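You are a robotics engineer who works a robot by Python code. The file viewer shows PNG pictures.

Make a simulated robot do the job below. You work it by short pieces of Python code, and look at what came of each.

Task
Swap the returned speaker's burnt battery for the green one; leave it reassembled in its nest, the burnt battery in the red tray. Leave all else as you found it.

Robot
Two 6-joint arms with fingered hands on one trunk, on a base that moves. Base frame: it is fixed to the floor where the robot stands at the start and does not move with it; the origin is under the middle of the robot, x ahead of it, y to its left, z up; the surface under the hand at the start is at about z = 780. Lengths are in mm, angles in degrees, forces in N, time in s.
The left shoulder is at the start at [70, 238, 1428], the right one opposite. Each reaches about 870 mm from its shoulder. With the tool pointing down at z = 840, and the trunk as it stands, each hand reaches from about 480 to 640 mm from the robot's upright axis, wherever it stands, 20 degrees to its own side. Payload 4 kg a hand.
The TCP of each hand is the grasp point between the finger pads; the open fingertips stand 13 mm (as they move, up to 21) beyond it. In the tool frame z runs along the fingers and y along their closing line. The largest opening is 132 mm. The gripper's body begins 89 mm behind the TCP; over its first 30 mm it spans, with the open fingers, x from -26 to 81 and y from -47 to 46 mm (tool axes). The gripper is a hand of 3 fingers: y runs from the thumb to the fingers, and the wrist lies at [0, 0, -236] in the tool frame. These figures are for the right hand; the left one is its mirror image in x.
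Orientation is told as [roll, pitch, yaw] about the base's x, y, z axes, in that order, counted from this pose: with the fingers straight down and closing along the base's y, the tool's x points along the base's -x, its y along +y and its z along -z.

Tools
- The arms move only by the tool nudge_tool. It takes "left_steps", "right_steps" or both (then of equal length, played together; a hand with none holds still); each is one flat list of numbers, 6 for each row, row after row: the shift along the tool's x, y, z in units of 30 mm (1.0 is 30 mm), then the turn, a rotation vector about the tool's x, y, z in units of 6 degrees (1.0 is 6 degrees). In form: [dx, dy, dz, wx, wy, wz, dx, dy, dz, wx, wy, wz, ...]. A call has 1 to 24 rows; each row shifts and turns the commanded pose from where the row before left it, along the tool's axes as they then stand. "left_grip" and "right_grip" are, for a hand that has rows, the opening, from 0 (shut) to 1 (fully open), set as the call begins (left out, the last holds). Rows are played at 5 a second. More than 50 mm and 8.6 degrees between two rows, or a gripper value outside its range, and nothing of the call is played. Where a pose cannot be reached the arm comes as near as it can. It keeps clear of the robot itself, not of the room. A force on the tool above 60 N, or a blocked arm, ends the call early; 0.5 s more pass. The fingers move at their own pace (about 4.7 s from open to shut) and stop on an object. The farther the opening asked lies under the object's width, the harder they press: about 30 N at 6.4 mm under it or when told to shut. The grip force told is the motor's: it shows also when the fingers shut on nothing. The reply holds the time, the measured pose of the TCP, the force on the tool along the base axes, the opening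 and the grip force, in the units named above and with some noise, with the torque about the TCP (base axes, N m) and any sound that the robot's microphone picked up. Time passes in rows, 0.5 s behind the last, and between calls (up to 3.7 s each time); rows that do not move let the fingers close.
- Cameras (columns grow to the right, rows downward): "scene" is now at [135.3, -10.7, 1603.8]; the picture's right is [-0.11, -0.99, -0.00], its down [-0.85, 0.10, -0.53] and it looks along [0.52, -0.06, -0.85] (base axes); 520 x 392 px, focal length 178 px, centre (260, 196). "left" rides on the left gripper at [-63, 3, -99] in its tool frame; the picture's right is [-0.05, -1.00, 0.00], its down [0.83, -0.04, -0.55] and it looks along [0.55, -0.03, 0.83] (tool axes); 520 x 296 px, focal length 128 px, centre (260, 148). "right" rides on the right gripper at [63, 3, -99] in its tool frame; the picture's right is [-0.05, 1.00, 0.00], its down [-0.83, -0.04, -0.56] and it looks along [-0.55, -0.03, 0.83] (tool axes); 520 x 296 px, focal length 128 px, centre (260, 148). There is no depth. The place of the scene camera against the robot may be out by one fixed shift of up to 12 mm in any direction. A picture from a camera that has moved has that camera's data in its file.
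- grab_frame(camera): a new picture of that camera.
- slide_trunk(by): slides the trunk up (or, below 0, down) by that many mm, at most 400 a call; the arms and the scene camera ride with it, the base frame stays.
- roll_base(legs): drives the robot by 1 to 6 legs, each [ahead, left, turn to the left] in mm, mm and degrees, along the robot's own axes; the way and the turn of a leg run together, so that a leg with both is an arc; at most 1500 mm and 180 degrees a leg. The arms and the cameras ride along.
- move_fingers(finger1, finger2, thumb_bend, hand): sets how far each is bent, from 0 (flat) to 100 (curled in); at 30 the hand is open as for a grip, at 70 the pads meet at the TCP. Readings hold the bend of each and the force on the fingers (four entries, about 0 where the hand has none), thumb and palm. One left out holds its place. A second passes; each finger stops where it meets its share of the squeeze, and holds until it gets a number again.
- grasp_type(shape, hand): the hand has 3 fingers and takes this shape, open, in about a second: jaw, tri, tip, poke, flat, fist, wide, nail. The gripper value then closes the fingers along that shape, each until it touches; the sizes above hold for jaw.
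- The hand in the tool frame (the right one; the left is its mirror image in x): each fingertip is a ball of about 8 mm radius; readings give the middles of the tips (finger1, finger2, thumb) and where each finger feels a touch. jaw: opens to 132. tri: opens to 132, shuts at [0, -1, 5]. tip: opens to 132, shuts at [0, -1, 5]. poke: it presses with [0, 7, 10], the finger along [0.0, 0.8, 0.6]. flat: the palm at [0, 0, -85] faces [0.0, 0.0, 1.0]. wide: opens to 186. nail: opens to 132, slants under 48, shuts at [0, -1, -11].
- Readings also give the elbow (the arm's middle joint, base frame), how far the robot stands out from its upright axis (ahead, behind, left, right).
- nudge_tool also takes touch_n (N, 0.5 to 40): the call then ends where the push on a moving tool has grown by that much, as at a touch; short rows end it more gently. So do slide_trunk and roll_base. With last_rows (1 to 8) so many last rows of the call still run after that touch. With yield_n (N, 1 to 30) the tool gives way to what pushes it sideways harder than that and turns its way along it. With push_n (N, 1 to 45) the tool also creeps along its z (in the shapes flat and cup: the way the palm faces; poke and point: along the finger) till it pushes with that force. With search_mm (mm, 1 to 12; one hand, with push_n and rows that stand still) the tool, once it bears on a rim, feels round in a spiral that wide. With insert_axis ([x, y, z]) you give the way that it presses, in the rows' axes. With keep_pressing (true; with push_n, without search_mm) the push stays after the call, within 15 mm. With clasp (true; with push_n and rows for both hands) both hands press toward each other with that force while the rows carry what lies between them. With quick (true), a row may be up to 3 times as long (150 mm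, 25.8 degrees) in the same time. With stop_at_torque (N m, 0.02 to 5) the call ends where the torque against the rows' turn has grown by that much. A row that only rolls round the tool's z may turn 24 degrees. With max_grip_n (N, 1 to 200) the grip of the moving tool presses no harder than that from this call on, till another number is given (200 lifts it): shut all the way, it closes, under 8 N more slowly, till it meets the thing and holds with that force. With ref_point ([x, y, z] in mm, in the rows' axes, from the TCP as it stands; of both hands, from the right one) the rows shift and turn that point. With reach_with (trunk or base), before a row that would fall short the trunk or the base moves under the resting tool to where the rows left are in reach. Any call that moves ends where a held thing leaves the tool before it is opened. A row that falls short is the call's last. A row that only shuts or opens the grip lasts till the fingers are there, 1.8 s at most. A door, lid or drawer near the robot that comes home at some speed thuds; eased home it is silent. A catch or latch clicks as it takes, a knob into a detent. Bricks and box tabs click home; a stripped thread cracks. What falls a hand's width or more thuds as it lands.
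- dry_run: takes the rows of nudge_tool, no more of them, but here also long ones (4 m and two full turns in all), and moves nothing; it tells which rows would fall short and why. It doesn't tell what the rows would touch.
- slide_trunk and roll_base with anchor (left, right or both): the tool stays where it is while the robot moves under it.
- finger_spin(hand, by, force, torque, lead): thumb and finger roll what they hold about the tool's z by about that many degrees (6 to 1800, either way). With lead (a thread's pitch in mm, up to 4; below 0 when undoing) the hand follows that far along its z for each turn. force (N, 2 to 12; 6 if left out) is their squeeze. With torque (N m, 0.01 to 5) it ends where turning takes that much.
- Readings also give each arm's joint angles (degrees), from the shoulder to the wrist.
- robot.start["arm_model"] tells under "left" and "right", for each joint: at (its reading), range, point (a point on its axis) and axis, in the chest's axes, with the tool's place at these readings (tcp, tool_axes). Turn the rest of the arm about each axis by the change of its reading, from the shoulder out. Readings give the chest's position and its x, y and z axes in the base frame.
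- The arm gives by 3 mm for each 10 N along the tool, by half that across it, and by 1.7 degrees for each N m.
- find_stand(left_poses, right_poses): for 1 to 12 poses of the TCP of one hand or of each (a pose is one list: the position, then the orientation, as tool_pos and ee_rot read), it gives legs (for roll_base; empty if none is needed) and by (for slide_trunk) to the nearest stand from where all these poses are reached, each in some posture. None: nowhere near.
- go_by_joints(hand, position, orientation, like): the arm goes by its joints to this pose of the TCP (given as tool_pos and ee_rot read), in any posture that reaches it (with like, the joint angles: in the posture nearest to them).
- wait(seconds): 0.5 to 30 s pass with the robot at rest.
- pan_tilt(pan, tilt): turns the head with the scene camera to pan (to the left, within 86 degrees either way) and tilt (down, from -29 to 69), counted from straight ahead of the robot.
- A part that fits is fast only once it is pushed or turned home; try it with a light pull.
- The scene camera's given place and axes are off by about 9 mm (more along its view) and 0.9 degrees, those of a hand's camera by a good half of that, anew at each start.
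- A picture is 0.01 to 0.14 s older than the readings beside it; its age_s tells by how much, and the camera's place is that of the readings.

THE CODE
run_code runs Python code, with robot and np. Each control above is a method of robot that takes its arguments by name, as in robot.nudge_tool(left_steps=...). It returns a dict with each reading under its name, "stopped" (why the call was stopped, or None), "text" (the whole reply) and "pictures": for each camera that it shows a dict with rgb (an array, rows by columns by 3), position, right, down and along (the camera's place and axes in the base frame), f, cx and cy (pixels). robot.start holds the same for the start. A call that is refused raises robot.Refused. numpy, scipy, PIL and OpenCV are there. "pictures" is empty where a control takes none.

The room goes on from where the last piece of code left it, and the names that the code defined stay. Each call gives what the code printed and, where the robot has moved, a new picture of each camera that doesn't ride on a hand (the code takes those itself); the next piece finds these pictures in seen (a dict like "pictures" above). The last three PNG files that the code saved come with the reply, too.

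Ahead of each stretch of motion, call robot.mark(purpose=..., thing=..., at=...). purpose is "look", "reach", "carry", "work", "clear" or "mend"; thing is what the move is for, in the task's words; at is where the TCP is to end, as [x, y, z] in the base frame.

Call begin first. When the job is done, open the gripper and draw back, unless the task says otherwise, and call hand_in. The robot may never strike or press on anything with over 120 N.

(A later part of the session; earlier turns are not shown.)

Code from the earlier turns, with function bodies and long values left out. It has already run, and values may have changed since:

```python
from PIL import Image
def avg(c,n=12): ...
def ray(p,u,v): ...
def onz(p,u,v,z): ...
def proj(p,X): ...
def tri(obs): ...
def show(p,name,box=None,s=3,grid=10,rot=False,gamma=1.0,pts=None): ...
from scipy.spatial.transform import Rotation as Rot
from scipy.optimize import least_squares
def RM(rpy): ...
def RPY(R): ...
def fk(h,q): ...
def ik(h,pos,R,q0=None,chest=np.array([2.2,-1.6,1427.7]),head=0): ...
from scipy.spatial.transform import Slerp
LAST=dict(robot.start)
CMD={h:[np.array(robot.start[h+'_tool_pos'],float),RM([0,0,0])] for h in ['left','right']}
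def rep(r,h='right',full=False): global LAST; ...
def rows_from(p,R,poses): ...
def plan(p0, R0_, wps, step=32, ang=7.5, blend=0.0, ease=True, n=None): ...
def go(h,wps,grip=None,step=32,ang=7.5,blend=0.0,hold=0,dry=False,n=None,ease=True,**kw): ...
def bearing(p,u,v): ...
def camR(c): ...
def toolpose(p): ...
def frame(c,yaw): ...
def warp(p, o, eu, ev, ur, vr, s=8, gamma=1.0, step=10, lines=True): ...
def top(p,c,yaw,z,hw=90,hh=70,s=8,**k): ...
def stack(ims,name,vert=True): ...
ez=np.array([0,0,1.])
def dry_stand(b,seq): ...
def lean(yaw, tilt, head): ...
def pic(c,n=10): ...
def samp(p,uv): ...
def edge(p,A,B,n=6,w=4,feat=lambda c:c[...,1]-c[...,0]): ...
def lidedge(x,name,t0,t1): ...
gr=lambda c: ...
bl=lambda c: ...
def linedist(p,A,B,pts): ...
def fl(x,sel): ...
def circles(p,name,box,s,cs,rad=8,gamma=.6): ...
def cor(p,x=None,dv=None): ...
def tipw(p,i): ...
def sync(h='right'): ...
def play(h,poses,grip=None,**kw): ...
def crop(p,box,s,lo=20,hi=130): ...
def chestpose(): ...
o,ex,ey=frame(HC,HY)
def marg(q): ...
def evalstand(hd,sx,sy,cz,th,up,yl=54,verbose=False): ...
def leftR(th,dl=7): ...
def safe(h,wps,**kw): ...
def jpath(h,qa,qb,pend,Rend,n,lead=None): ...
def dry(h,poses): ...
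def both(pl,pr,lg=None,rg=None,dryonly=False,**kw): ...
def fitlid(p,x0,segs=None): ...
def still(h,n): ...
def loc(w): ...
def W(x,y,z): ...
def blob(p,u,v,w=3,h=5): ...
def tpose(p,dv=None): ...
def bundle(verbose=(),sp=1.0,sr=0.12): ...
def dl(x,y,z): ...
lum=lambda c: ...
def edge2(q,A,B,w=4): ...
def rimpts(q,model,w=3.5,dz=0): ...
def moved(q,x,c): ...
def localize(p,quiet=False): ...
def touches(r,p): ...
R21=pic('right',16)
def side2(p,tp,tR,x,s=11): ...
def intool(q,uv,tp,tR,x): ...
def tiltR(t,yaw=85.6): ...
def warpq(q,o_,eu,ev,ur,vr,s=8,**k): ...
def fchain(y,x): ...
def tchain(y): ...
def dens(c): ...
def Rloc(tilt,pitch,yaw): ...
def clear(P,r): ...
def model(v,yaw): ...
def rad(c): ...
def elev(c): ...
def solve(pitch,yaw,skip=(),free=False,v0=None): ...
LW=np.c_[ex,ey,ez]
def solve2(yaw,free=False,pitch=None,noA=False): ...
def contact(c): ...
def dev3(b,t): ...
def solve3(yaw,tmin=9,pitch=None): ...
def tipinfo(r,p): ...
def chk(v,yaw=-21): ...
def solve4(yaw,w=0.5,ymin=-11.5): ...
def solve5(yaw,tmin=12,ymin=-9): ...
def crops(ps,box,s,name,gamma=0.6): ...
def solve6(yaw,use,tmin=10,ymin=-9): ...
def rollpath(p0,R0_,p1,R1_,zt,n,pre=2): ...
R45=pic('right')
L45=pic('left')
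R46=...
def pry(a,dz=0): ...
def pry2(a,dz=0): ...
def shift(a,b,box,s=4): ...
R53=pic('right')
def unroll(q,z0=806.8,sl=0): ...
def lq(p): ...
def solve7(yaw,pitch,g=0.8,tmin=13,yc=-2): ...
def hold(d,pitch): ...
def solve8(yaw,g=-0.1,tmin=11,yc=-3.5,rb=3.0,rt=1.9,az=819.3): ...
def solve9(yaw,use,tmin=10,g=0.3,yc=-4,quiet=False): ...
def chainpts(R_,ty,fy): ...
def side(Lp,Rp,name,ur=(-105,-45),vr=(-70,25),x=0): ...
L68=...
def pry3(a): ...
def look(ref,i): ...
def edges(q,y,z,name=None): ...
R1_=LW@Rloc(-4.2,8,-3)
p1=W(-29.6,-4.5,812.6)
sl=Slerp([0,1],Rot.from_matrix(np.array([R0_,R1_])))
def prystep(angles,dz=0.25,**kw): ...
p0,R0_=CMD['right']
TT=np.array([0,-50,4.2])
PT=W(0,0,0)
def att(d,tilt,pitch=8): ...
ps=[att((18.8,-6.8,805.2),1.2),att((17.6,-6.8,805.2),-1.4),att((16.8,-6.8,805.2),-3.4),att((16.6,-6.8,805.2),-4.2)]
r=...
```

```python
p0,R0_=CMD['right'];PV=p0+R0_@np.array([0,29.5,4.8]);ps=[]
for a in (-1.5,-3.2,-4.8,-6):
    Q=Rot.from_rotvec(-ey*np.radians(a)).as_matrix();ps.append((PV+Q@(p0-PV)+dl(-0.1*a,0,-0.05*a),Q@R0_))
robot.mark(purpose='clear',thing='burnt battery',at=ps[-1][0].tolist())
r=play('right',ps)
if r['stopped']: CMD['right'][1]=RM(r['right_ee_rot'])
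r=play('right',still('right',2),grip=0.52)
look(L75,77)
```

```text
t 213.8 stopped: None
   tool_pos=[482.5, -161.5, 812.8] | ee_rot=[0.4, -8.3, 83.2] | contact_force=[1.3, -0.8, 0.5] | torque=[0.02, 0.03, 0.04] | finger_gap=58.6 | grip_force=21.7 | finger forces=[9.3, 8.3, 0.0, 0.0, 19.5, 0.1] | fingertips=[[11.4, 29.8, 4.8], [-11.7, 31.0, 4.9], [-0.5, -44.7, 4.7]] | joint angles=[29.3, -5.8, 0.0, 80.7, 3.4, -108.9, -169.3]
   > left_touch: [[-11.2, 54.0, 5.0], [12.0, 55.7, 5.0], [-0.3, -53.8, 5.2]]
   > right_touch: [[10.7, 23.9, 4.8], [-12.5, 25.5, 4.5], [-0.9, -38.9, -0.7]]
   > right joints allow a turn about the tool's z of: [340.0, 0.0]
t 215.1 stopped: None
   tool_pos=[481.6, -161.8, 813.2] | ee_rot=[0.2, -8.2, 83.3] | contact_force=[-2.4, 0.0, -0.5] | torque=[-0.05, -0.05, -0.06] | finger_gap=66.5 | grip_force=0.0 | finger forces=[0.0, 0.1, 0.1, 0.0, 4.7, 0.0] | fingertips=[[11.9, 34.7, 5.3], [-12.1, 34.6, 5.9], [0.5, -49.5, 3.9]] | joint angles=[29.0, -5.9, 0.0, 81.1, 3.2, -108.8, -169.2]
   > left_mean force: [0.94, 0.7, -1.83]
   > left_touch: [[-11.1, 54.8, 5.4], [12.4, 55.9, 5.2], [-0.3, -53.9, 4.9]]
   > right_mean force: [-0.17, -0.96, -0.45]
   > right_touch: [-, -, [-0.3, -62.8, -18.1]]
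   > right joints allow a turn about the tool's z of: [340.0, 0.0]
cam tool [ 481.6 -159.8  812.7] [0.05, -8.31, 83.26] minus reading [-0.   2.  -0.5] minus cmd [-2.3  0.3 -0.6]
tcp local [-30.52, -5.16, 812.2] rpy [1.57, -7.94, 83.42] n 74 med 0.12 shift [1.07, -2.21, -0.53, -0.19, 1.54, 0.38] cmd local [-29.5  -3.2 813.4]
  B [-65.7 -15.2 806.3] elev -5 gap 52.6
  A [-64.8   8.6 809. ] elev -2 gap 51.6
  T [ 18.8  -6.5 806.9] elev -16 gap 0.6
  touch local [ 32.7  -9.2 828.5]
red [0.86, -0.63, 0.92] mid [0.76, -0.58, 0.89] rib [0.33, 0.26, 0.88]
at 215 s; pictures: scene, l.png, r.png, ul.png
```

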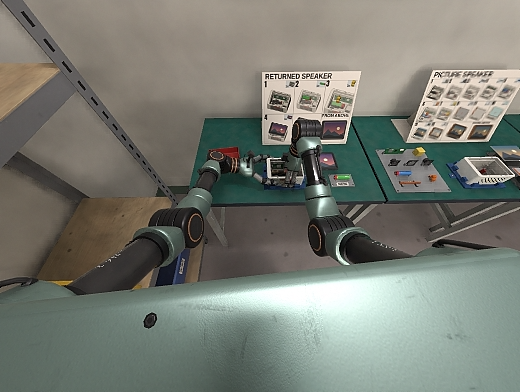

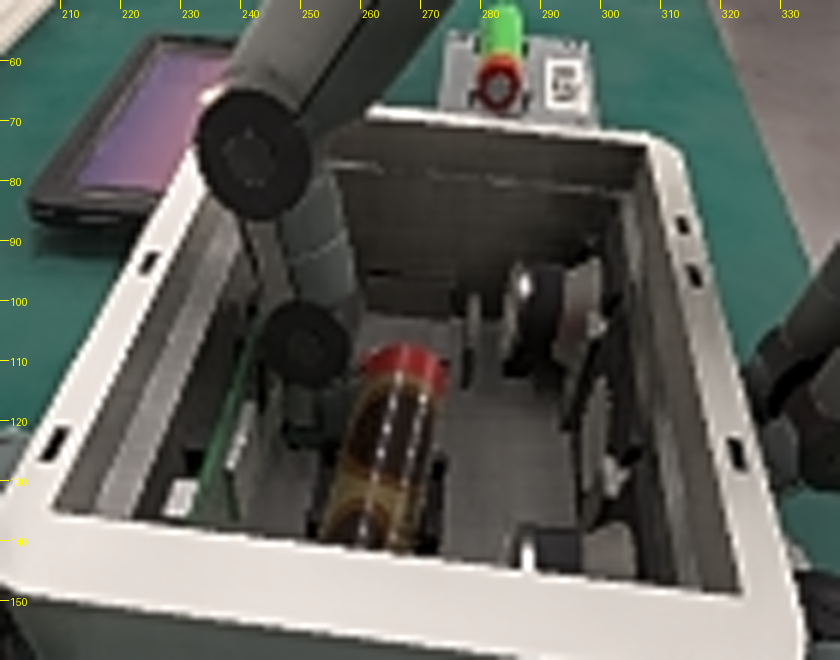

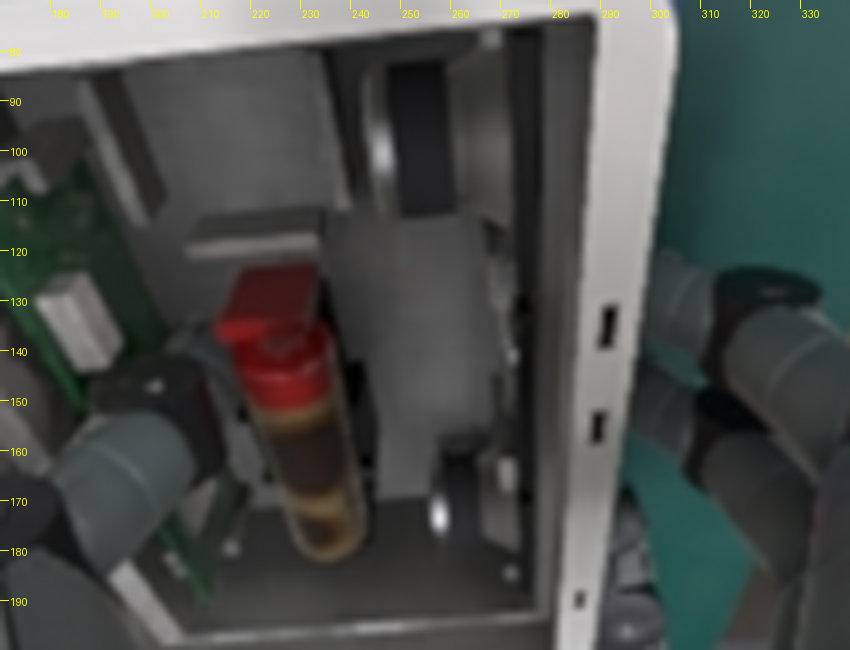

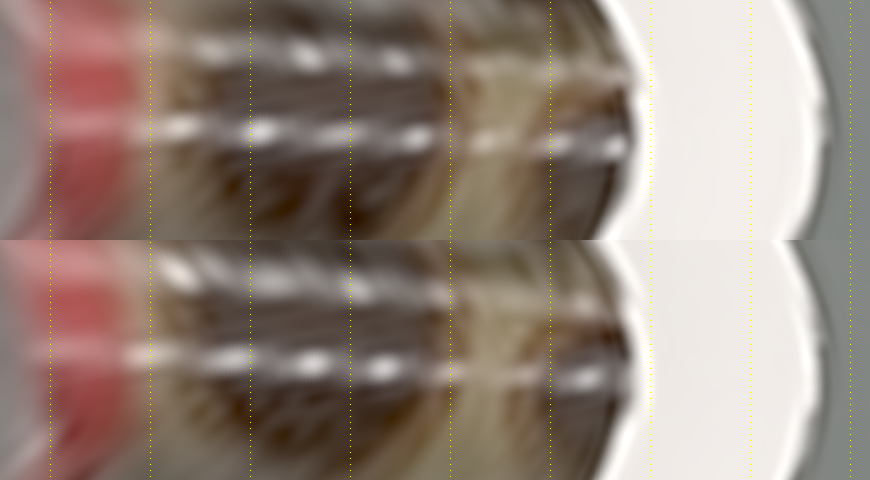

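```python
from scipy.ndimage import map_coordinates,gaussian_filter
def chroma(p):
    a=np.asarray(p['rgb']).astype(float)+8;s=a.sum(2);return (a[...,0]-a[...,1])/s,(a[...,0]+a[...,1]-2*a[...,2])/s
def subedge(ch,q,X,D,w=3.5,sign=1):
    t=np.linspace(-w,w,29);uv=proj(q,X+t[:,None]*D);v=map_coordinates(ch,[uv[:,1]-.5,uv[:,0]-.5],order=3,mode='nearest');g=np.gradient(v)*sign
    g2=np.clip(g-0.4*g.max(),0,None)
    if g.max()<=0: return None
    t0=(g2*t).sum()/g2.sum();return proj(q,X+t0*D),sign*(v[-1]-v[0])
def bframe(v):
    c=W(v[0],v[1],v[2]);d=dl(np.tan(np.radians(v[3])),1,np.tan(np.radians(v[4])));d/=np.linalg.norm(d);a=np.cross(d,ez);a/=np.linalg.norm(a);return c,d,a,np.cross(a,d)
def bpt(v,s,an,r_=9):
    c,d,a,b=bframe(v);return c+s*d+r_*(np.sin(np.radians(an))*a+np.cos(np.radians(an))*b)
def fitbat(ps,v0,SE=57.0):
    # v: centre of the red/tan ring, yaw, tilt
    v=np.array(v0,float)
    for it in range(4):
        obs=[];c,d,a,b=bframe(v)
        for p in ps:
            q=p['q'];red,tan=chroma(p);cl=loc(q['position']);a0=np.degrees(np.arctan2(cl[0]-v[0],cl[2]-v[2]))
            for an in a0+np.arange(-30,31,10):
                e=subedge(red,q,bpt(v,0,an),d,3.5,-1)
                if e and e[1]>.1: obs.append((q,0,an,e[0],d))
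                if cl[1]<0 or cl[1]<70:
                    e=subedge(tan,q,bpt(v,SE,an),d,4,-1)
                    if e and e[1]>.06: obs.append((q,SE,an,e[0],d))
            for s,ch in ((-4,red),(-2,red),(31,tan),(34,tan),(42,tan),(50,tan)):
                if cl[1]>100 and s>36: continue
                for sg in (-1,1):
                    an=a0+sg*86;n_=bpt(v,s,an,10)-bpt(v,s,an);e=subedge(ch,q,bpt(v,s,an),n_,3,-1)
                    if e and e[1]>.06: obs.append((q,s,an,e[0],n_))
        def f(x):
            out=[]
            for q,s,an,uv,D in obs:
                X=bpt(x,s,an);u0=proj(q,X);n_=proj(q,X+D)-u0;out.append((u0-uv)@n_/np.linalg.norm(n_))
            return np.array(out)
        s_=least_squares(f,v,loss='cauchy',f_scale=.3);v=s_.x
    c,d,a,b=bframe(v);print('ring',np.round(v[:3],1).tolist(),'yaw %.1f tilt %.1f'%tuple(v[3:]),'end',loc(c+SE*d),'centre',loc(c+(SE-32.5)*d),'n',len(obs),'med %.2f'%np.median(abs(s_.fun)));return v
for n in (45,53,54,58,62,63,64,75,77):
    Lp=globals()['L%d'%n];localize(Lp,True);Rp=globals()['R%d'%n]
    print(n,np.round(loc(Lp['q']['position']),1).tolist(),end=' ');fitbat([Lp,Rp],[4 if n<70 else 2,-6.5,807 if n in(45,58,62,63,64) else 811,0,0 if n in(45,58,62,63,64) else -4])
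```

```text
45 [-1.8, 123.4, 923.5] ring [4.4, -6.9, 809.1] yaw -0.6 tilt -10.8 end [  3.8  49.1 798.4] centre [  4.1  17.2 804.5] n 41 med 0.16
53 [-1.8, 123.5, 923.4] ring [4.9, -7.1, 812.4] yaw -4.1 tilt -13.2 end [  0.9  48.2 799.3] centre [  3.2  16.6 806.8] n 40 med 0.32
54 [-1.7, 123.7, 923.5] ring [5.2, -6.6, 812.6] yaw -1.7 tilt -11.9 end [  3.5  49.1 800.8] centre [  4.5  17.3 807.6] n 36 med 0.24
58 [-1.5, 123.8, 923.5] ring [7.8, -4.8, 810.3] yaw -8.7 tilt -3.0 end [ -0.8  51.5 807.4] centre [  4.1  19.4 809.1] n 28 med 0.24
62 [-1.6, 123.6, 923.5] ring [4.5, -5.6, 807.1] yaw -1.8 tilt 1.4 end [  2.7  51.4 808.5] centre [  3.7  18.9 807.7] n 40 med 0.22
63 [-1.9, 123.6, 923.4] ring [5.1, -5.6, 807.1] yaw -0.6 tilt 1.6 end [  4.5  51.4 808.7] centre [  4.8  18.9 807.8] n 39 med 0.24
64 [-1.7, 123.6, 923.4] ring [5.2, -5.4, 807.2] yaw -1.6 tilt 1.2 end [  3.6  51.5 808.5] centre [  4.5  19.  807.8] n 39 med 0.13
75 [-1.7, 123.4, 923.4] ring [2.7, -5.4, 812.3] yaw 2.3 tilt -4.4 end [  4.9  51.4 808. ] centre [  3.6  19.  810.5] n 41 med 0.17
77 [-0.7, 123.9, 923.2] ring [2.5, -5.5, 813.1] yaw 1.5 tilt -5.6 end [  3.9  51.2 807.6] centre [  3.1  18.9 810.8] n 41 med 0.17
at 215 s; pictures: none, as the robot has not moved
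```

```python
for n in (25,26,33,34,38):
    Rp=globals()['R%d'%n]
    if 'q' not in Rp: localize(Rp,True)
    print(n,end=' ');fitbat([L45,Rp],[4.4,-6.5,807,0,0])
for n in (68,70,72):
    Lp=globals()['L%d'%n];localize(Lp,True);print(n,end=' ');fitbat([Lp,globals()['R%d'%n]],[3,-6.5,807,0,0])
ims=[warpq(p['q'],W(0,0,815.5),ex,ey,(-14,24),(60,30),14,gamma=.5,step=5) for p in (R45,R46,R53)]
Image.fromarray(np.hstack([np.asarray(i) for i in ims])).save('a.png')
ims=[warpq(p['q'],W(0,0,809),ex,ey,(-16,36),(62,-26),9,gamma=.5,step=5) for p in (R45,R46,R53)]
Image.fromarray(np.hstack([np.asarray(i) for i in ims])).save('b.png')
```

```text
25 ring [4.8, -6.0, 808.6] yaw -0.8 tilt -1.4 end [  4.   51.  807.3] centre [  4.5  18.5 808.1] n 40 med 0.09
26 ring [5.3, -6.2, 808.3] yaw -1.8 tilt -0.5 end [  3.5  50.7 807.9] centre [  4.5  18.2 808.1] n 37 med 0.14
33 ring [4.7, -6.2, 808.2] yaw -0.2 tilt -0.2 end [  4.5  50.8 808.1] centre [  4.6  18.3 808.2] n 39 med 0.12
34 ring [4.7, -6.3, 808.2] yaw -0.3 tilt -0.3 end [  4.4  50.7 808. ] centre [  4.6  18.2 808.1] n 39 med 0.13
38 ring [4.6, -6.4, 808.2] yaw -1.9 tilt -1.2 end [  2.6  50.6 807.1] centre [  3.7  18.1 807.7] n 39 med 0.10
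68 ring [2.6, -5.5, 807.4] yaw 4.5 tilt 0.8 end [  7.1  51.3 808.3] centre [  4.5  18.9 807.8] n 40 med 0.21
70 ring [3.0, -5.5, 809.3] yaw 2.3 tilt -2.1 end [  5.3  51.4 807.2] centre [  4.   19.  808.4] n 41 med 0.13
72 ring [1.8, -4.0, 809.6] yaw 4.6 tilt -2.0 end [  6.3  52.8 807.7] centre [  3.7  20.5 808.8] n 39 med 0.19
at 215 s; pictures: a.png, b.png
```

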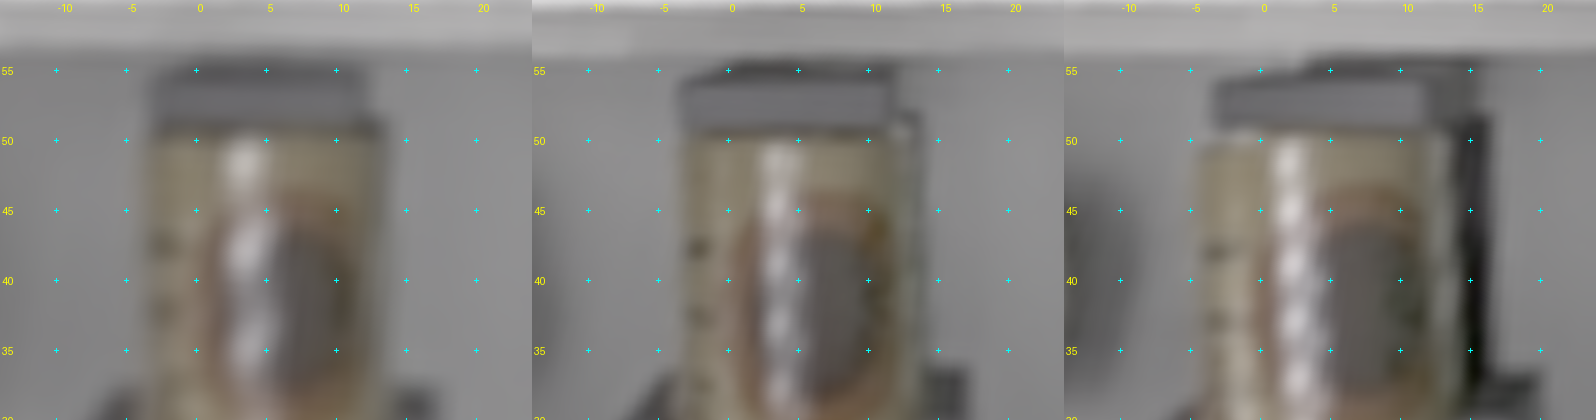

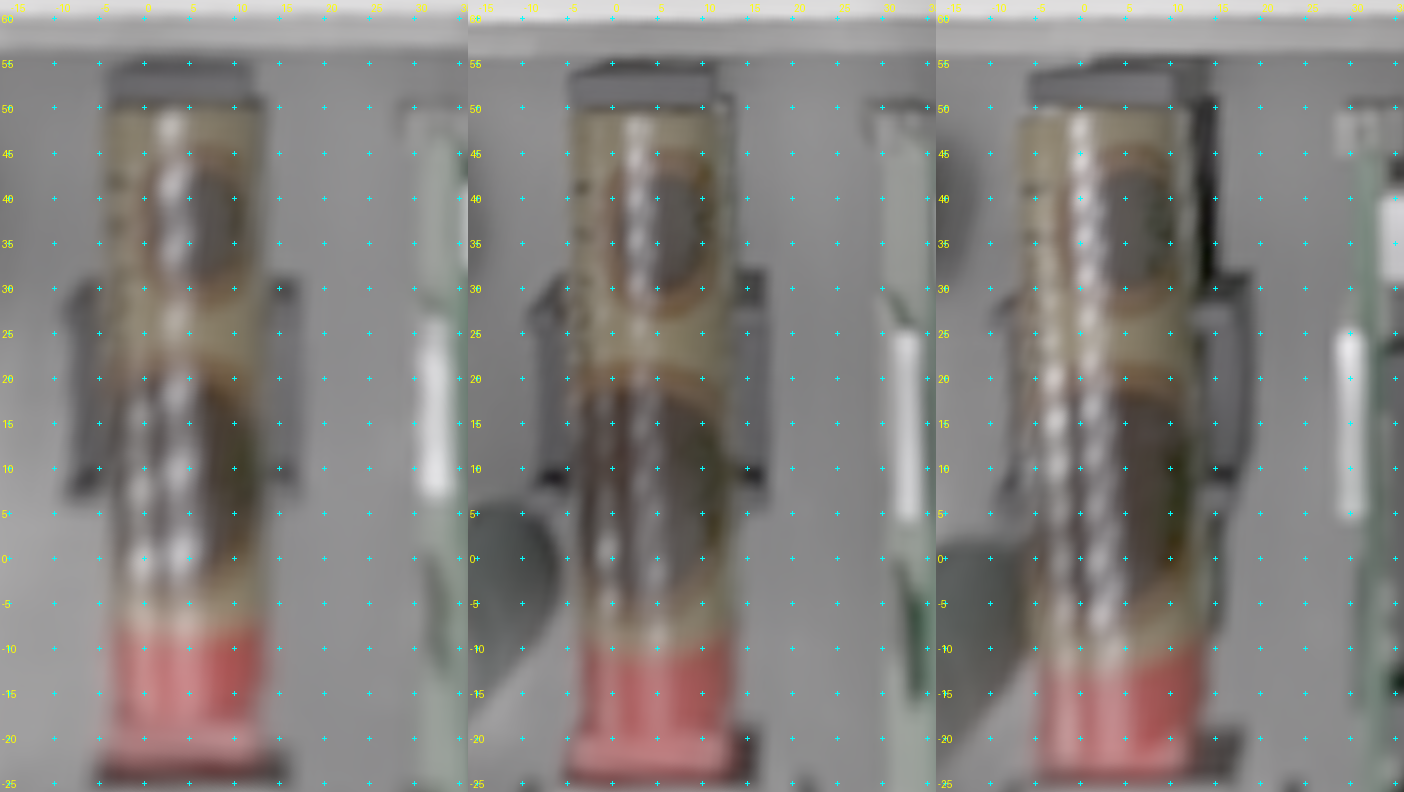

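```python
for yaw,pi_ in ((-3,6),(-3,8),(-3,10),(-3,12),(-6,10)):
    for P in ((-31,41.5,807),(-24,41.5,832)):
        q,e=ik('right',W(*P),LW@Rloc(3,pi_,yaw),LAST['right_joint angles'],np.array(LAST['chest position']));print(yaw,pi_,q,round(e,1),round(marg(q),1))
ims=[warpq(p['q'],W(0,0,z),ex,ey,(8,45),(62,15),10,gamma=.5,step=5) for p,z in ((R45,826),(R46,826),(R53,826),(R21 if 'q' in R21 else R45,822))]
Image.fromarray(np.hstack([np.asarray(i) for i in ims])).save('a.png')
print(loc(CMD['left'][0]),loc(LAST['left_tool_pos']),LAST['left_ee_rot'])
```

```text
-3 6 [  27.9  -14.     0.    79.7   -7.2 -104.2 -167.9] 0.0 -1.6
-3 6 [  30.4  -14.     0.    80.4   -7.  -107.4 -167.7] 0.0 -0.9
-3 8 [  27.6  -12.9    0.    80.3   -4.1 -104.1 -167.6] 0.0 -0.6
-3 8 [  30.1  -12.9    0.    81.    -4.  -107.3 -167.3] 0.0 0.1
-3 10 [  27.3  -11.8    0.    80.7   -1.1 -104.  -167.3] 0.0 0.4
-3 10 [  29.9  -11.8    0.    81.4   -0.9 -107.2 -166.8] 0.0 1.1
-3 12 [  27.1  -10.7    0.    81.1    2.  -103.8 -166.9] 0.0 1.5
-3 12 [  29.6  -10.7    0.    81.8    2.2 -106.9 -166.3] 0.0 2.2
-6 10 [  27.3  -11.8    0.    80.7   -1.1 -104.  -164.3] 0.0 0.4
-6 10 [  29.9  -11.8    0.    81.4   -0.9 -107.2 -163.8] 0.0 1.1
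[ -0.3  50.  822. ] [ -0.3  50.4 825.7] [4.2, -69.6, -92.5]
at 215 s; pictures: a.png
```

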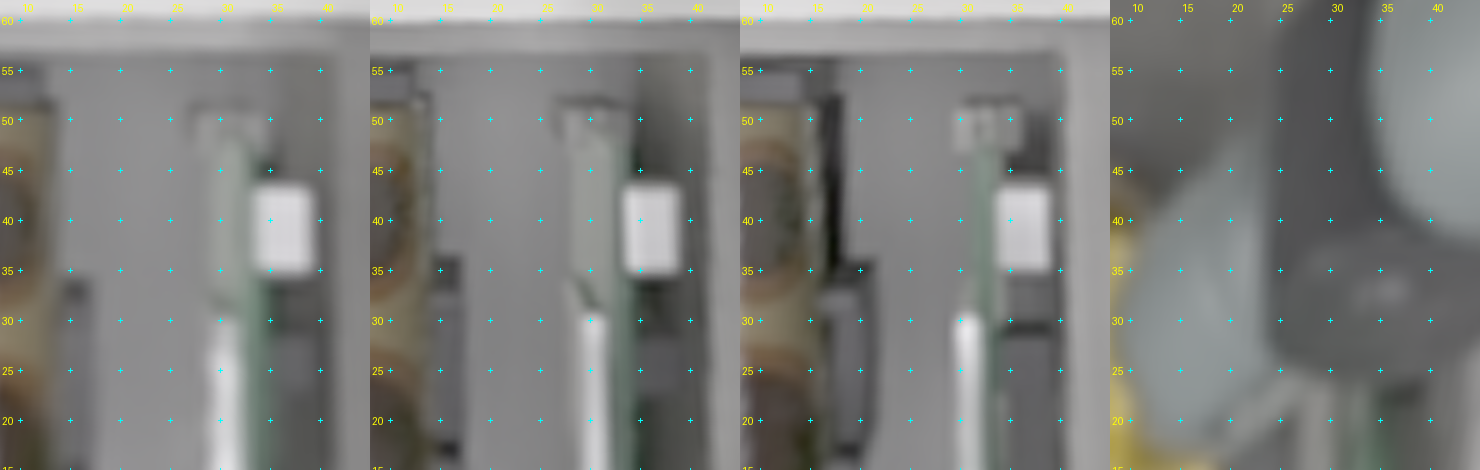

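```python
CMD['right']=[W(-30.3,-5.0,812.6),RM([0.3,-8.2,83.3])]
TT=np.array([0,-49.5,4.2])
pr=[att((19,-6.5,809),1),att((19.6,-6.5,815),2.5),att((19.6,-5,823),3,9),att((18,0,829),3,10),att((16,8,830.5),3,11)]
pl=[(CMD['left'][0]+[0,0,-3*s],CMD['left'][1]) for s in (.3,.6,.9,1,1)]
robot.mark(purpose='reach',thing='burnt battery',at=W(-32,41,807).tolist())
r=both(pl,pr)
r=robot.move_fingers(finger1=32,finger2=32,thumb_bend=45,hand='right');rep(r)
ps=[att((16,y,830.5),3,11) for y in (16,27,35.5,39.2)]
if dry('right',ps+[att((17,39.2,805),3,11)]):
    r=play('right',ps,touch_n=4)
    R78=pic('right');localize(R78);tipinfo(r,R78);touches(r,R78);L78=pic('left');localize(L78,True);VB=fitbat([L78,R78],[2.5,-5.5,813,1.5,-5.6])
    show(L78,'l.png',(180,30,400,190),4);show(R78,'r.png',(150,50,380,220),4)
```

```text
every row is in reach
left fingertips at the last pose, as now bent (base frame): [[576.0, -118.0, 834.0], [577.0, -108.0, 812.0], [457.0, -115.0, 819.0]]
right fingertips at the last pose, as now bent (base frame): [[445.0, -153.0, 825.0], [448.0, -129.0, 829.0], [530.0, -153.0, 832.0]]
t 216.6 stopped: None
   tool_pos=[516.2, -110.6, 823.0] | ee_rot=[3.4, -69.9, -92.0] | contact_force=[0.8, -0.3, 2.4] | torque=[0.01, 0.25, 0.01] | finger_gap=103.8 | grip_force=22.6 | finger forces=[9.7, 10.9, 0.0, 0.0, 19.7, 0.0] | fingertips=[[-12.6, 60.3, 6.0], [11.7, 61.1, 6.3], [0.4, -60.5, 5.2]] | joint angles=[40.6, -12.2, 0.0, 34.2, 63.3, -74.0, -11.3]
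   > left_touch: [[-10.9, 55.0, 4.9], [11.8, 55.2, 4.7], [-0.4, -53.6, 4.1]]
   > left joints allow a turn about the tool's z of: [160.0, -180.0]
   > right joints allow a turn about the tool's z of: [340.0, 0.0]
t 216.6 stopped: None
   tool_pos=[480.5, -146.3, 834.2] | ee_rot=[-2.9, -11.2, 83.1] | contact_force=[0.4, 0.3, 1.1] | torque=[-0.03, 0.02, -0.01] | finger_gap=69.1 | grip_force=0.0 | finger forces=[0.0, 0.1, 0.0, 0.0, 0.1, 0.0] | fingertips=[[12.2, 41.0, 5.1], [-12.4, 42.6, 4.3], [0.0, -45.6, 3.6]] | joint angles=[27.3, -7.3, 0.0, 87.1, 4.2, -109.6, -167.9]
   > left_touch: [[-10.9, 55.0, 4.9], [11.8, 55.2, 4.7], [-0.4, -53.6, 4.1]]
   > left joints allow a turn about the tool's z of: [160.0, -180.0]
   > right joints allow a turn about the tool's z of: [340.0, 0.0]
t 217.8 stopped: None
   tool_pos=[480.5, -146.2, 834.2] | ee_rot=[-2.9, -11.2, 83.1] | contact_force=[-0.6, -0.1, 0.5] | torque=[0.0, -0.02, -0.02] | finger_gap=101.3 | grip_force=0.1 | finger forces=[0.1, 0.0, 0.0, 0.0, 0.0, 0.1] | fingertips=[[11.9, 66.2, 5.8], [-12.6, 66.7, 6.0], [0.2, -49.2, 3.4]] | joint angles=[27.3, -7.3, 0.0, 87.1, 4.2, -109.6, -167.9]
   > left_mean force: [0.84, -1.11, 2.45]
   > left_touch: [[-10.4, 55.6, 5.2], [12.0, 55.1, 4.1], [-0.8, -54.0, 4.8]]
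   > right_mean force: [-0.02, -0.02, -0.33]
5 rows; max 25.5 mm 0.0 deg; every row is in reach
right fingertips at the last pose, as now bent (base frame): [[418.0, -118.0, 797.0], [420.0, -94.0, 802.0], [534.0, -122.0, 806.0]]
t 219.5 stopped: None
   tool_pos=[482.9, -115.7, 832.9] | ee_rot=[-2.8, -11.2, 83.0] | contact_force=[-1.1, 0.2, -0.7] | torque=[-0.01, -0.01, 0.02] | finger_gap=103.0 | grip_force=0.1 | finger forces=[0.1, 0.0, 0.0, 0.0, 0.0, 0.0] | fingertips=[[12.0, 70.8, 4.8], [-11.8, 69.7, 4.3], [-0.6, -46.8, 2.9]] | joint angles=[27.8, -11.9, 0.0, 85.3, -0.3, -108.4, -167.5]
   > left_touch: [[-10.8, 54.7, 5.5], [12.2, 54.9, 5.3], [0.9, -53.6, 4.4]]
   > right joints allow a turn about the tool's z of: [340.0, 0.0]
cam tool [ 483.1 -114.5  834.9] [-2.99, -11.26, 82.99] minus reading [0.2 1.2 2. ] minus cmd [-0.3  1.2  2.4]
tcp local [-33.24, 40.72, 832.77] rpy [-2.06, -11.17, 83.24] n 64 med 0.10 shift [0.63, -1.55, -2.12, 0.02, 0.91, 0.42] cmd local [-33.6  41.  832.5]
  B [-104.1   32.9  823.2] elev 6 gap 91.5
  A [-102.2   56.1  828.4] elev 9 gap 90.2
  T [ 13.6  39.9 831.7] elev 60 gap 6.3
ring [2.5, -5.4, 813.1] yaw 4.0 tilt -6.1 end [  6.5  51.2 807.1] centre [  4.2  18.9 810.5] n 37 med 0.15
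at 219 s; pictures: scene, l.png, r.png
```

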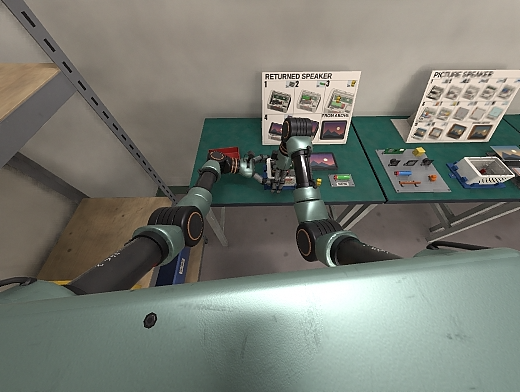

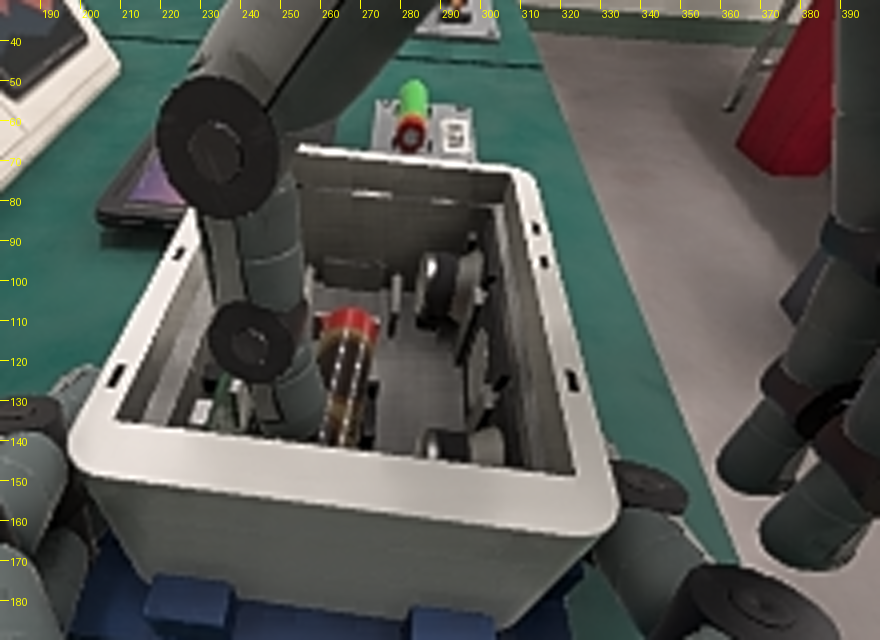

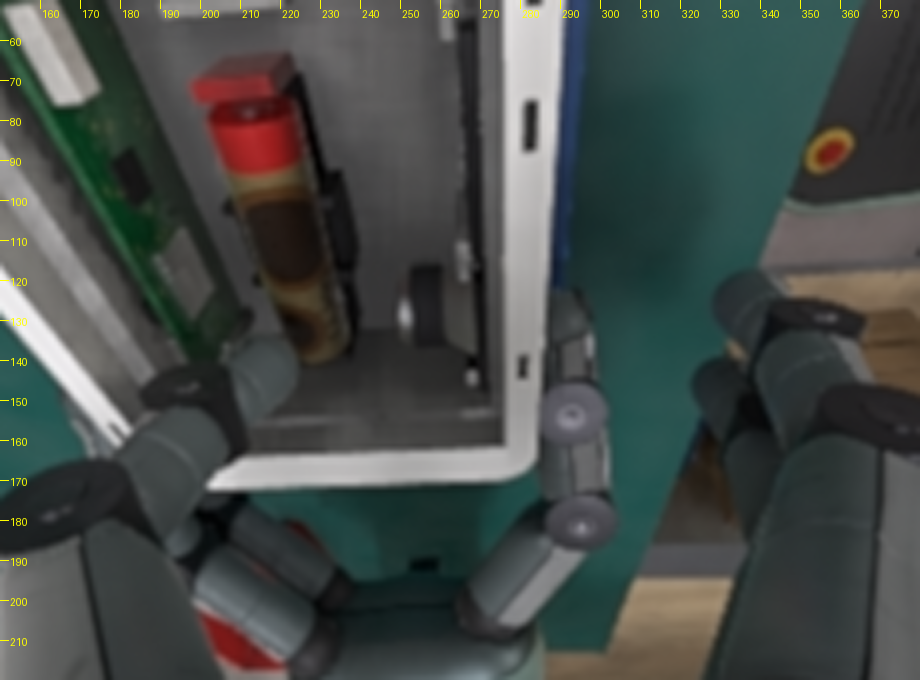

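```python
r=robot.move_fingers(thumb_bend=40.5,hand='right');rep(r)
p0,R0_=CMD['right']
r=play('right',[(p0+dl(-0.5,0,-1.5),R0_),(p0+dl(-0.5,0,-3),R0_)],touch_n=4)
R79=pic('right');localize(R79);tipinfo(r,R79);touches(r,R79);L79=pic('left');localize(L79,True)
stack([warpq(L79['q'],W(0,39,0),ex,ez,(45,-10),(875,815),12,gamma=.7)],'t.png');show(R79,'r.png',(150,50,300,200),5)
```

```text
t 220.7 stopped: None
   tool_pos=[482.8, -115.9, 832.8] | ee_rot=[-2.8, -11.2, 83.0] | contact_force=[-0.1, 0.2, -0.6] | torque=[0.04, 0.02, 0.03] | finger_gap=111.8 | grip_force=0.1 | finger forces=[0.0, 0.0, 0.0, 0.0, 0.0, 0.1] | fingertips=[[12.0, 70.8, 4.8], [-11.8, 69.7, 4.3], [0.3, -55.6, 3.5]] | joint angles=[27.8, -11.9, 0.0, 85.4, -0.3, -108.4, -167.5]
   > left_mean force: [0.79, -1.22, 2.46]
   > left_touch: [[-11.1, 54.4, 4.8], [12.2, 55.0, 5.0], [0.6, -54.1, 4.6]]
   > right_mean force: [-0.21, -0.1, -0.25]
t 221.6 stopped: None
   tool_pos=[482.1, -115.8, 829.1] | ee_rot=[-2.9, -11.2, 83.1] | contact_force=[0.4, -0.7, 0.6] | torque=[0.0, 0.02, 0.01] | finger_gap=112.0 | grip_force=0.0 | finger forces=[0.0, 0.0, 0.0, 0.0, 0.0, 0.1] | fingertips=[[12.0, 70.8, 4.8], [-11.8, 69.7, 4.3], [0.3, -55.6, 3.5]] | joint angles=[27.6, -11.8, 0.0, 85.1, -0.2, -107.9, -167.6]
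   > left_touch: [[-11.0, 55.0, 4.9], [11.8, 55.4, 5.0], [-0.1, -54.6, 4.4]]
   > right joints allow a turn about the tool's z of: [340.0, 0.0]
cam tool [ 483.1 -113.8  830.8] [-2.92, -11.2, 83.0] minus reading [1.  2.  1.7] minus cmd [0.3 1.9 1.3]
tcp local [-33.48, 41.37, 829.3] rpy [-2.39, -11.17, 83.27] n 61 med 0.10 shift [0.38, -1.63, -1.5, 0.02, 0.52, 0.38] cmd local [-34.1  41.  829.5]
  B [-104.3   33.6  819.4] elev 4 gap 91.3
  A [-102.4   56.8  824.5] elev 7 gap 89.9
  T [ 22.2  39.3 828.1] elev 39 gap 9.1
at 222 s; pictures: scene, t.png, r.png
```

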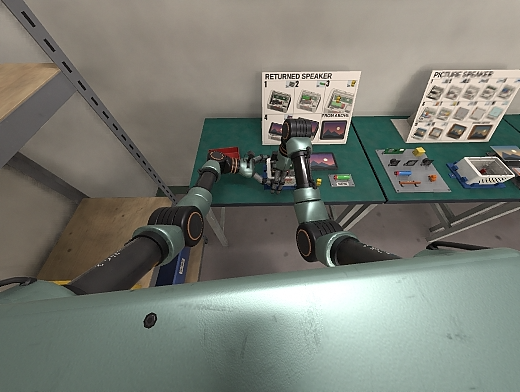

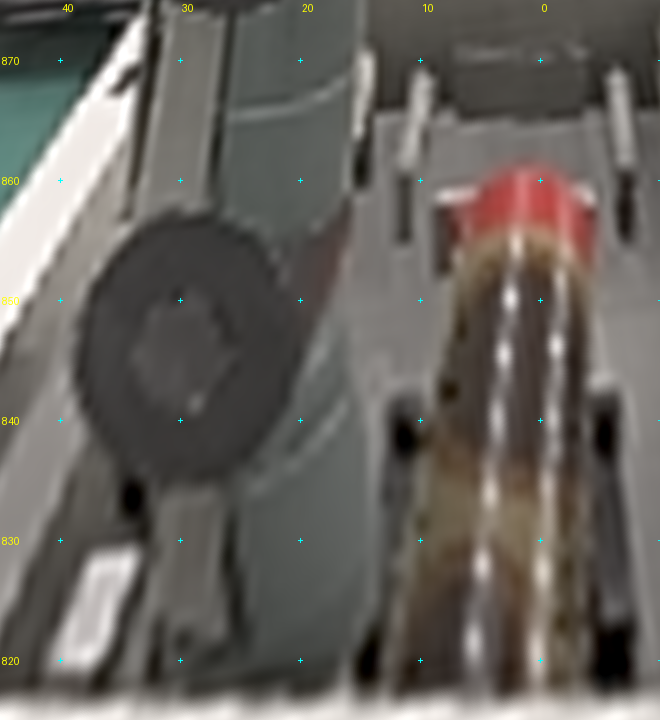

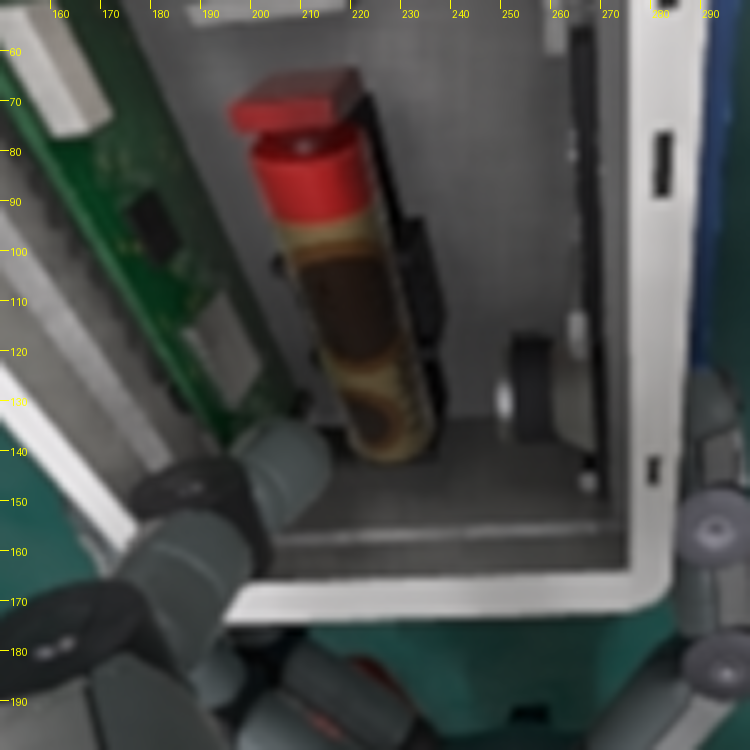

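```python
p0,R0_=CMD['right']
r=play('right',[(p0+dl(-0.15*k,0,-0.5*k),R0_) for k in range(1,6)],grip=0.71,touch_n=4)
R80=pic('right');localize(R80);tipinfo(r,R80);touches(r,R80);L80=pic('left');localize(L80,True)
stack([warpq(L80['q'],W(0,39,0),ex,ez,(45,-10),(875,815),12,gamma=.7)],'t.png');show(R80,'r.png',(150,50,380,220),4)
```

```text
t 223.6 stopped: None
   tool_pos=[480.5, -115.4, 827.7] | ee_rot=[-2.9, -11.2, 83.1] | contact_force=[0.4, -0.2, 0.5] | torque=[0.03, -0.04, 0.0] | finger_gap=94.2 | grip_force=0.1 | finger forces=[0.0, 0.0, 0.0, 0.0, 0.1, 0.0] | fingertips=[[12.0, 54.2, 6.2], [-11.8, 54.7, 6.6], [-0.5, -56.1, 4.3]] | joint angles=[27.3, -11.8, 0.0, 85.2, -0.3, -107.7, -167.7]
   > left_touch: [[-11.1, 54.6, 4.5], [12.0, 54.3, 4.1], [-0.2, -54.0, 5.4]]
   > right joints allow a turn about the tool's z of: [340.0, 0.0]
cam tool [ 482.9 -114.5  828.7] [-2.99, -11.24, 82.99] minus reading [2.4 0.9 1. ] minus cmd [0.8 1.2 1.7]
tcp local [-34.47, 41.04, 827.47] rpy [-2.37, -11.2, 83.27] n 62 med 0.10 shift [-0.37, -1.2, -1.19, 0.03, 0.61, 0.4] cmd local [-34.9  41.  827. ]
  B [-88.7  32.8 816.9] elev 3 gap 75.5
  A [-88.3  56.3 821.1] elev 6 gap 75.5
  T [ 21.8  39.9 825.6] elev 35 gap 7.3
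at 224 s; pictures: scene, t.png, r.png
```

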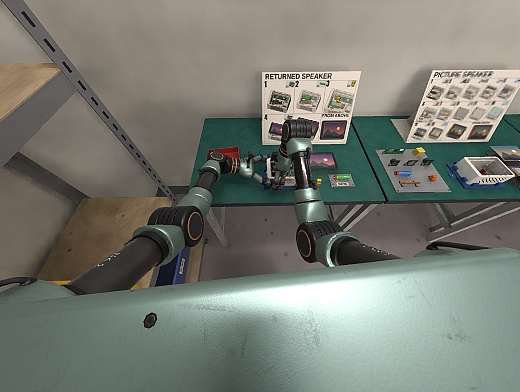

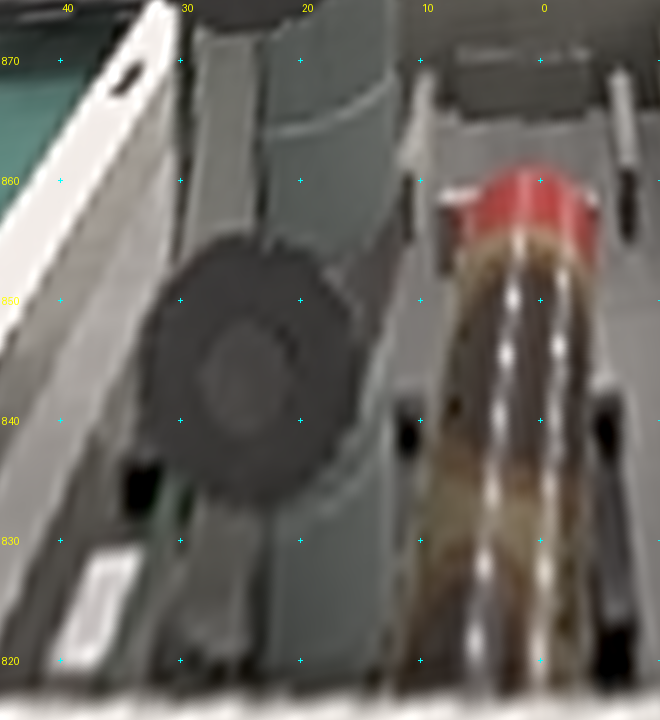

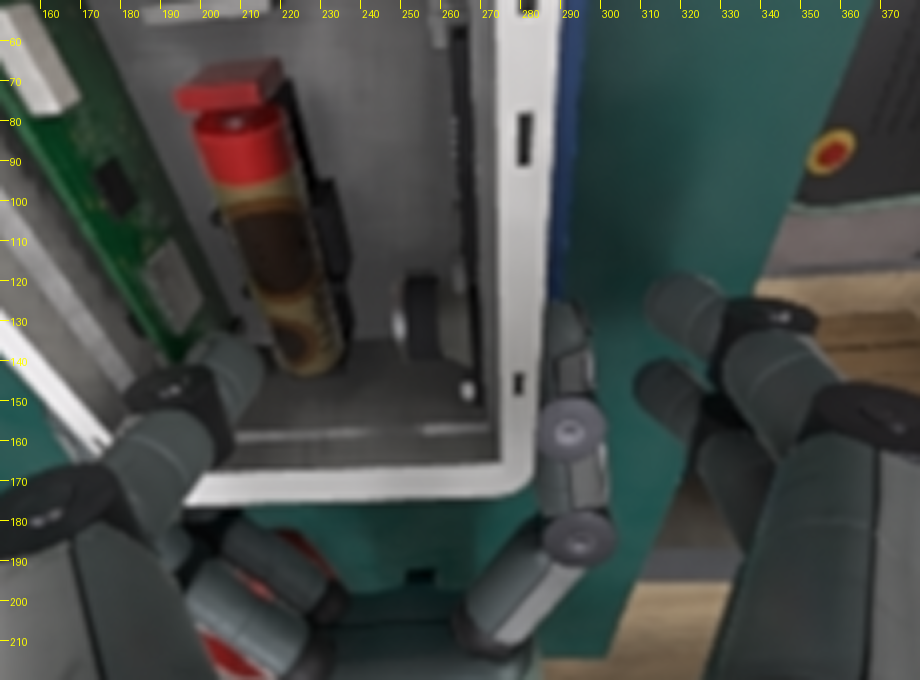

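```python
AX=np.array([5.6,807.5])
p0,R0_=CMD['right']
ps=[(p0+dl(x,-0.5,-z),R0_) for x,z in ((0,5),(0,10),(-0.2,14),(-0.5,17.5),(-0.8,20.5),(-1,23.5))]
if dry('right',ps):
    r=play('right',ps,touch_n=13)
    R81=pic('right');localize(R81);tipinfo(r,R81);touches(r,R81);L81=pic('left');localize(L81,True);VB=fitbat([L81,R81],VB)
    show(L81,'l.png',(180,30,400,190),4);show(R81,'r.png',(150,50,380,220),4)
```

```text
6 rows; max 5.0 mm 0.0 deg; every row is in reach
right fingertips at the last pose, as now bent (base frame): [[425.0, -119.0, 794.0], [428.0, -96.0, 798.0], [537.0, -123.0, 803.0]]
t 225.1 stopped: None
   tool_pos=[481.7, -115.3, 805.6] | ee_rot=[-3.3, -11.2, 83.3] | contact_force=[-2.5, 0.9, 5.4] | torque=[-0.09, -0.4, 0.04] | finger_gap=94.5 | grip_force=0.1 | finger forces=[0.0, 0.0, 0.1, 0.1, 10.2, 0.0] | fingertips=[[12.0, 54.2, 6.2], [-11.8, 54.7, 6.6], [0.3, -57.0, 4.0]] | joint angles=[25.9, -11.4, 0.0, 83.4, 0.0, -104.1, -168.2]
   > left_touch: [[-11.3, 54.3, 5.2], [12.0, 55.9, 5.4], [-0.4, -52.8, 5.4]]
   > right_touch: [-, -, [4.7, -65.5, -14.6]]
   > right joints allow a turn about the tool's z of: [340.0, 0.0]
cam tool [ 481.6 -114.9  807.4] [-3.47, -11.27, 83.11] minus reading [-0.1  0.4  1.8] minus cmd [0.6 1.2 3.9]
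tcp local [-34.68, 40.85, 806.89] rpy [-3.49, -11.14, 83.18] n 52 med 0.13 shift [0.65, -0.95, -0.49, -0.13, -0.0, 0.06] cmd local [-35.9  40.5 803.5]
  B [-88.7  32.9 795.3] elev -7 gap 79.6
  A [-88.3  56.3 799.4] elev -5 gap 78.8
  T [ 22.4  38.5 806.3] elev -4 gap 0.2
  touch local [ 29.5  30.3 824.2]
ring [2.4, -4.8, 813.3] yaw 5.0 tilt -5.7 end [  7.4  51.7 807.7] centre [  4.5  19.5 810.9] n 39 med 0.13
at 225 s; pictures: scene, l.png, r.png
```

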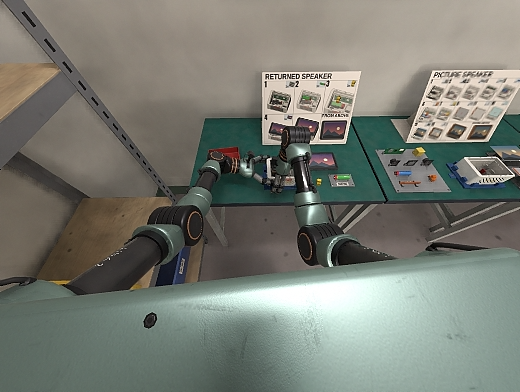

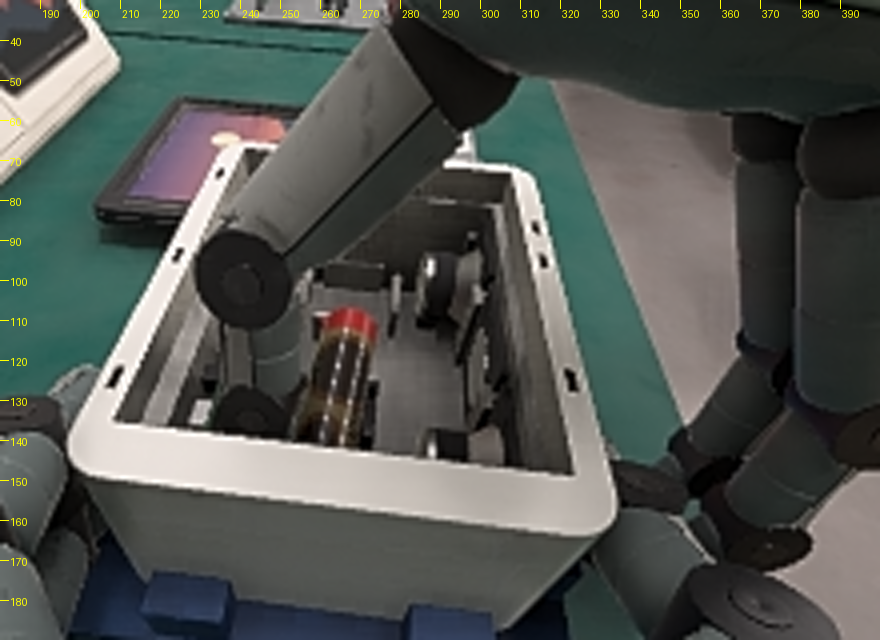

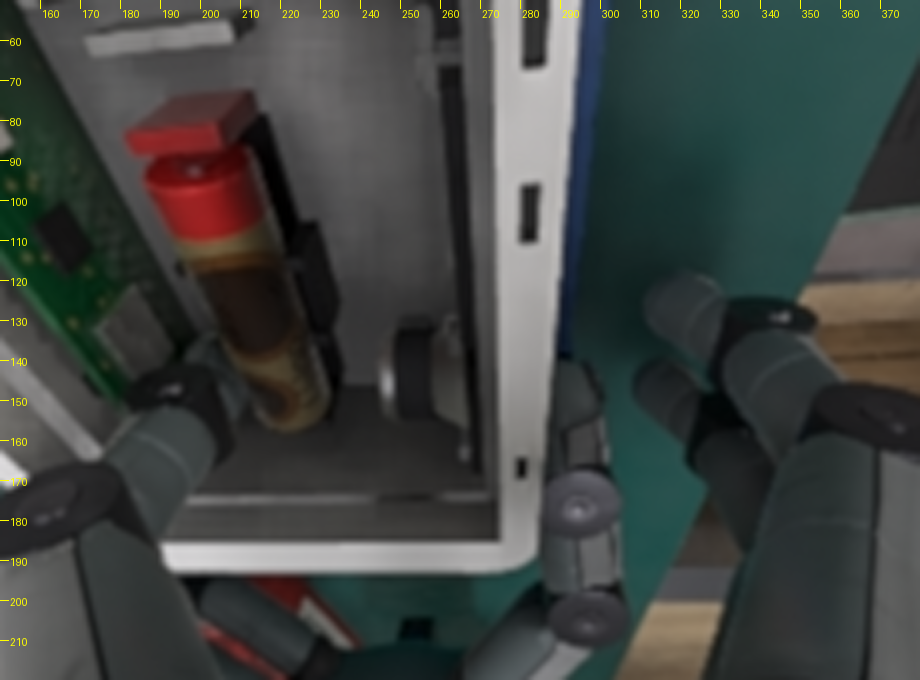

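```python
def look2(i):
    global VB
    Rp=pic('right');localize(Rp);tipinfo(LAST,Rp);touches(LAST,Rp);Lp=pic('left');localize(Lp,True);VB=fitbat([Lp,Rp],VB)
    show(Lp,'l.png',(180,30,400,190),4);show(Rp,'r.png',(150,50,380,220),4)
    globals()['R%d'%i]=Rp;globals()['L%d'%i]=Lp
robot.mark(purpose='work',thing='burnt battery',at=W(-32,41,816).tolist())
r=robot.move_fingers(thumb_bend=57,hand='right');rep(r);look2(82)
```

```text
t 226.0 stopped: None
   tool_pos=[484.5, -117.4, 806.2] | ee_rot=[-3.4, -11.3, 83.1] | contact_force=[9.5, -0.2, 3.0] | torque=[-0.02, -0.19, 0.02] | finger_gap=90.5 | grip_force=6.4 | finger forces=[0.1, 0.0, 0.0, 0.0, 12.4, 0.0] | fingertips=[[12.0, 54.2, 6.2], [-11.8, 54.7, 6.6], [-0.1, -49.3, 6.1]] | joint angles=[26.2, -11.3, 0.0, 82.8, 0.2, -103.7, -168.1]
   > left_mean force: [-0.33, -0.68, 2.54]
   > left_touch: [[-11.3, 55.1, 4.9], [11.9, 55.0, 5.3], [0.2, -53.4, 4.8]]
   > right_mean force: [5.51, 0.6, 3.94]
   > right_touch: [-, -, [2.2, -46.5, 4.1]]
cam tool [ 485.7 -115.7  805.9] [-3.55, -11.24, 83.23] minus reading [ 1.2  1.7 -0.3] minus cmd [4.6 0.4 2.5]
tcp local [-30.75, 40.61, 805.74] rpy [-3.46, -11.15, 83.05] n 50 med 0.13 shift [0.47, -0.67, -0.2, -0.08, 0.11, -0.17] cmd local [-35.9  40.5 803.5]
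  B [-84.8  32.8 794.1] elev -8 gap 75.9
  A [-84.4  56.2 798.3] elev -6 gap 74.9
  T [ 18.8  39.4 802.7] elev -20 gap -2.6
  touch local [ 15.8  36.9 804.1]
ring [3.1, -4.8, 813.6] yaw 4.2 tilt -5.3 end [  7.3  51.8 808.3] centre [  4.9  19.5 811.3] n 38 med 0.34
at 226 s; pictures: scene, l.png, r.png
```

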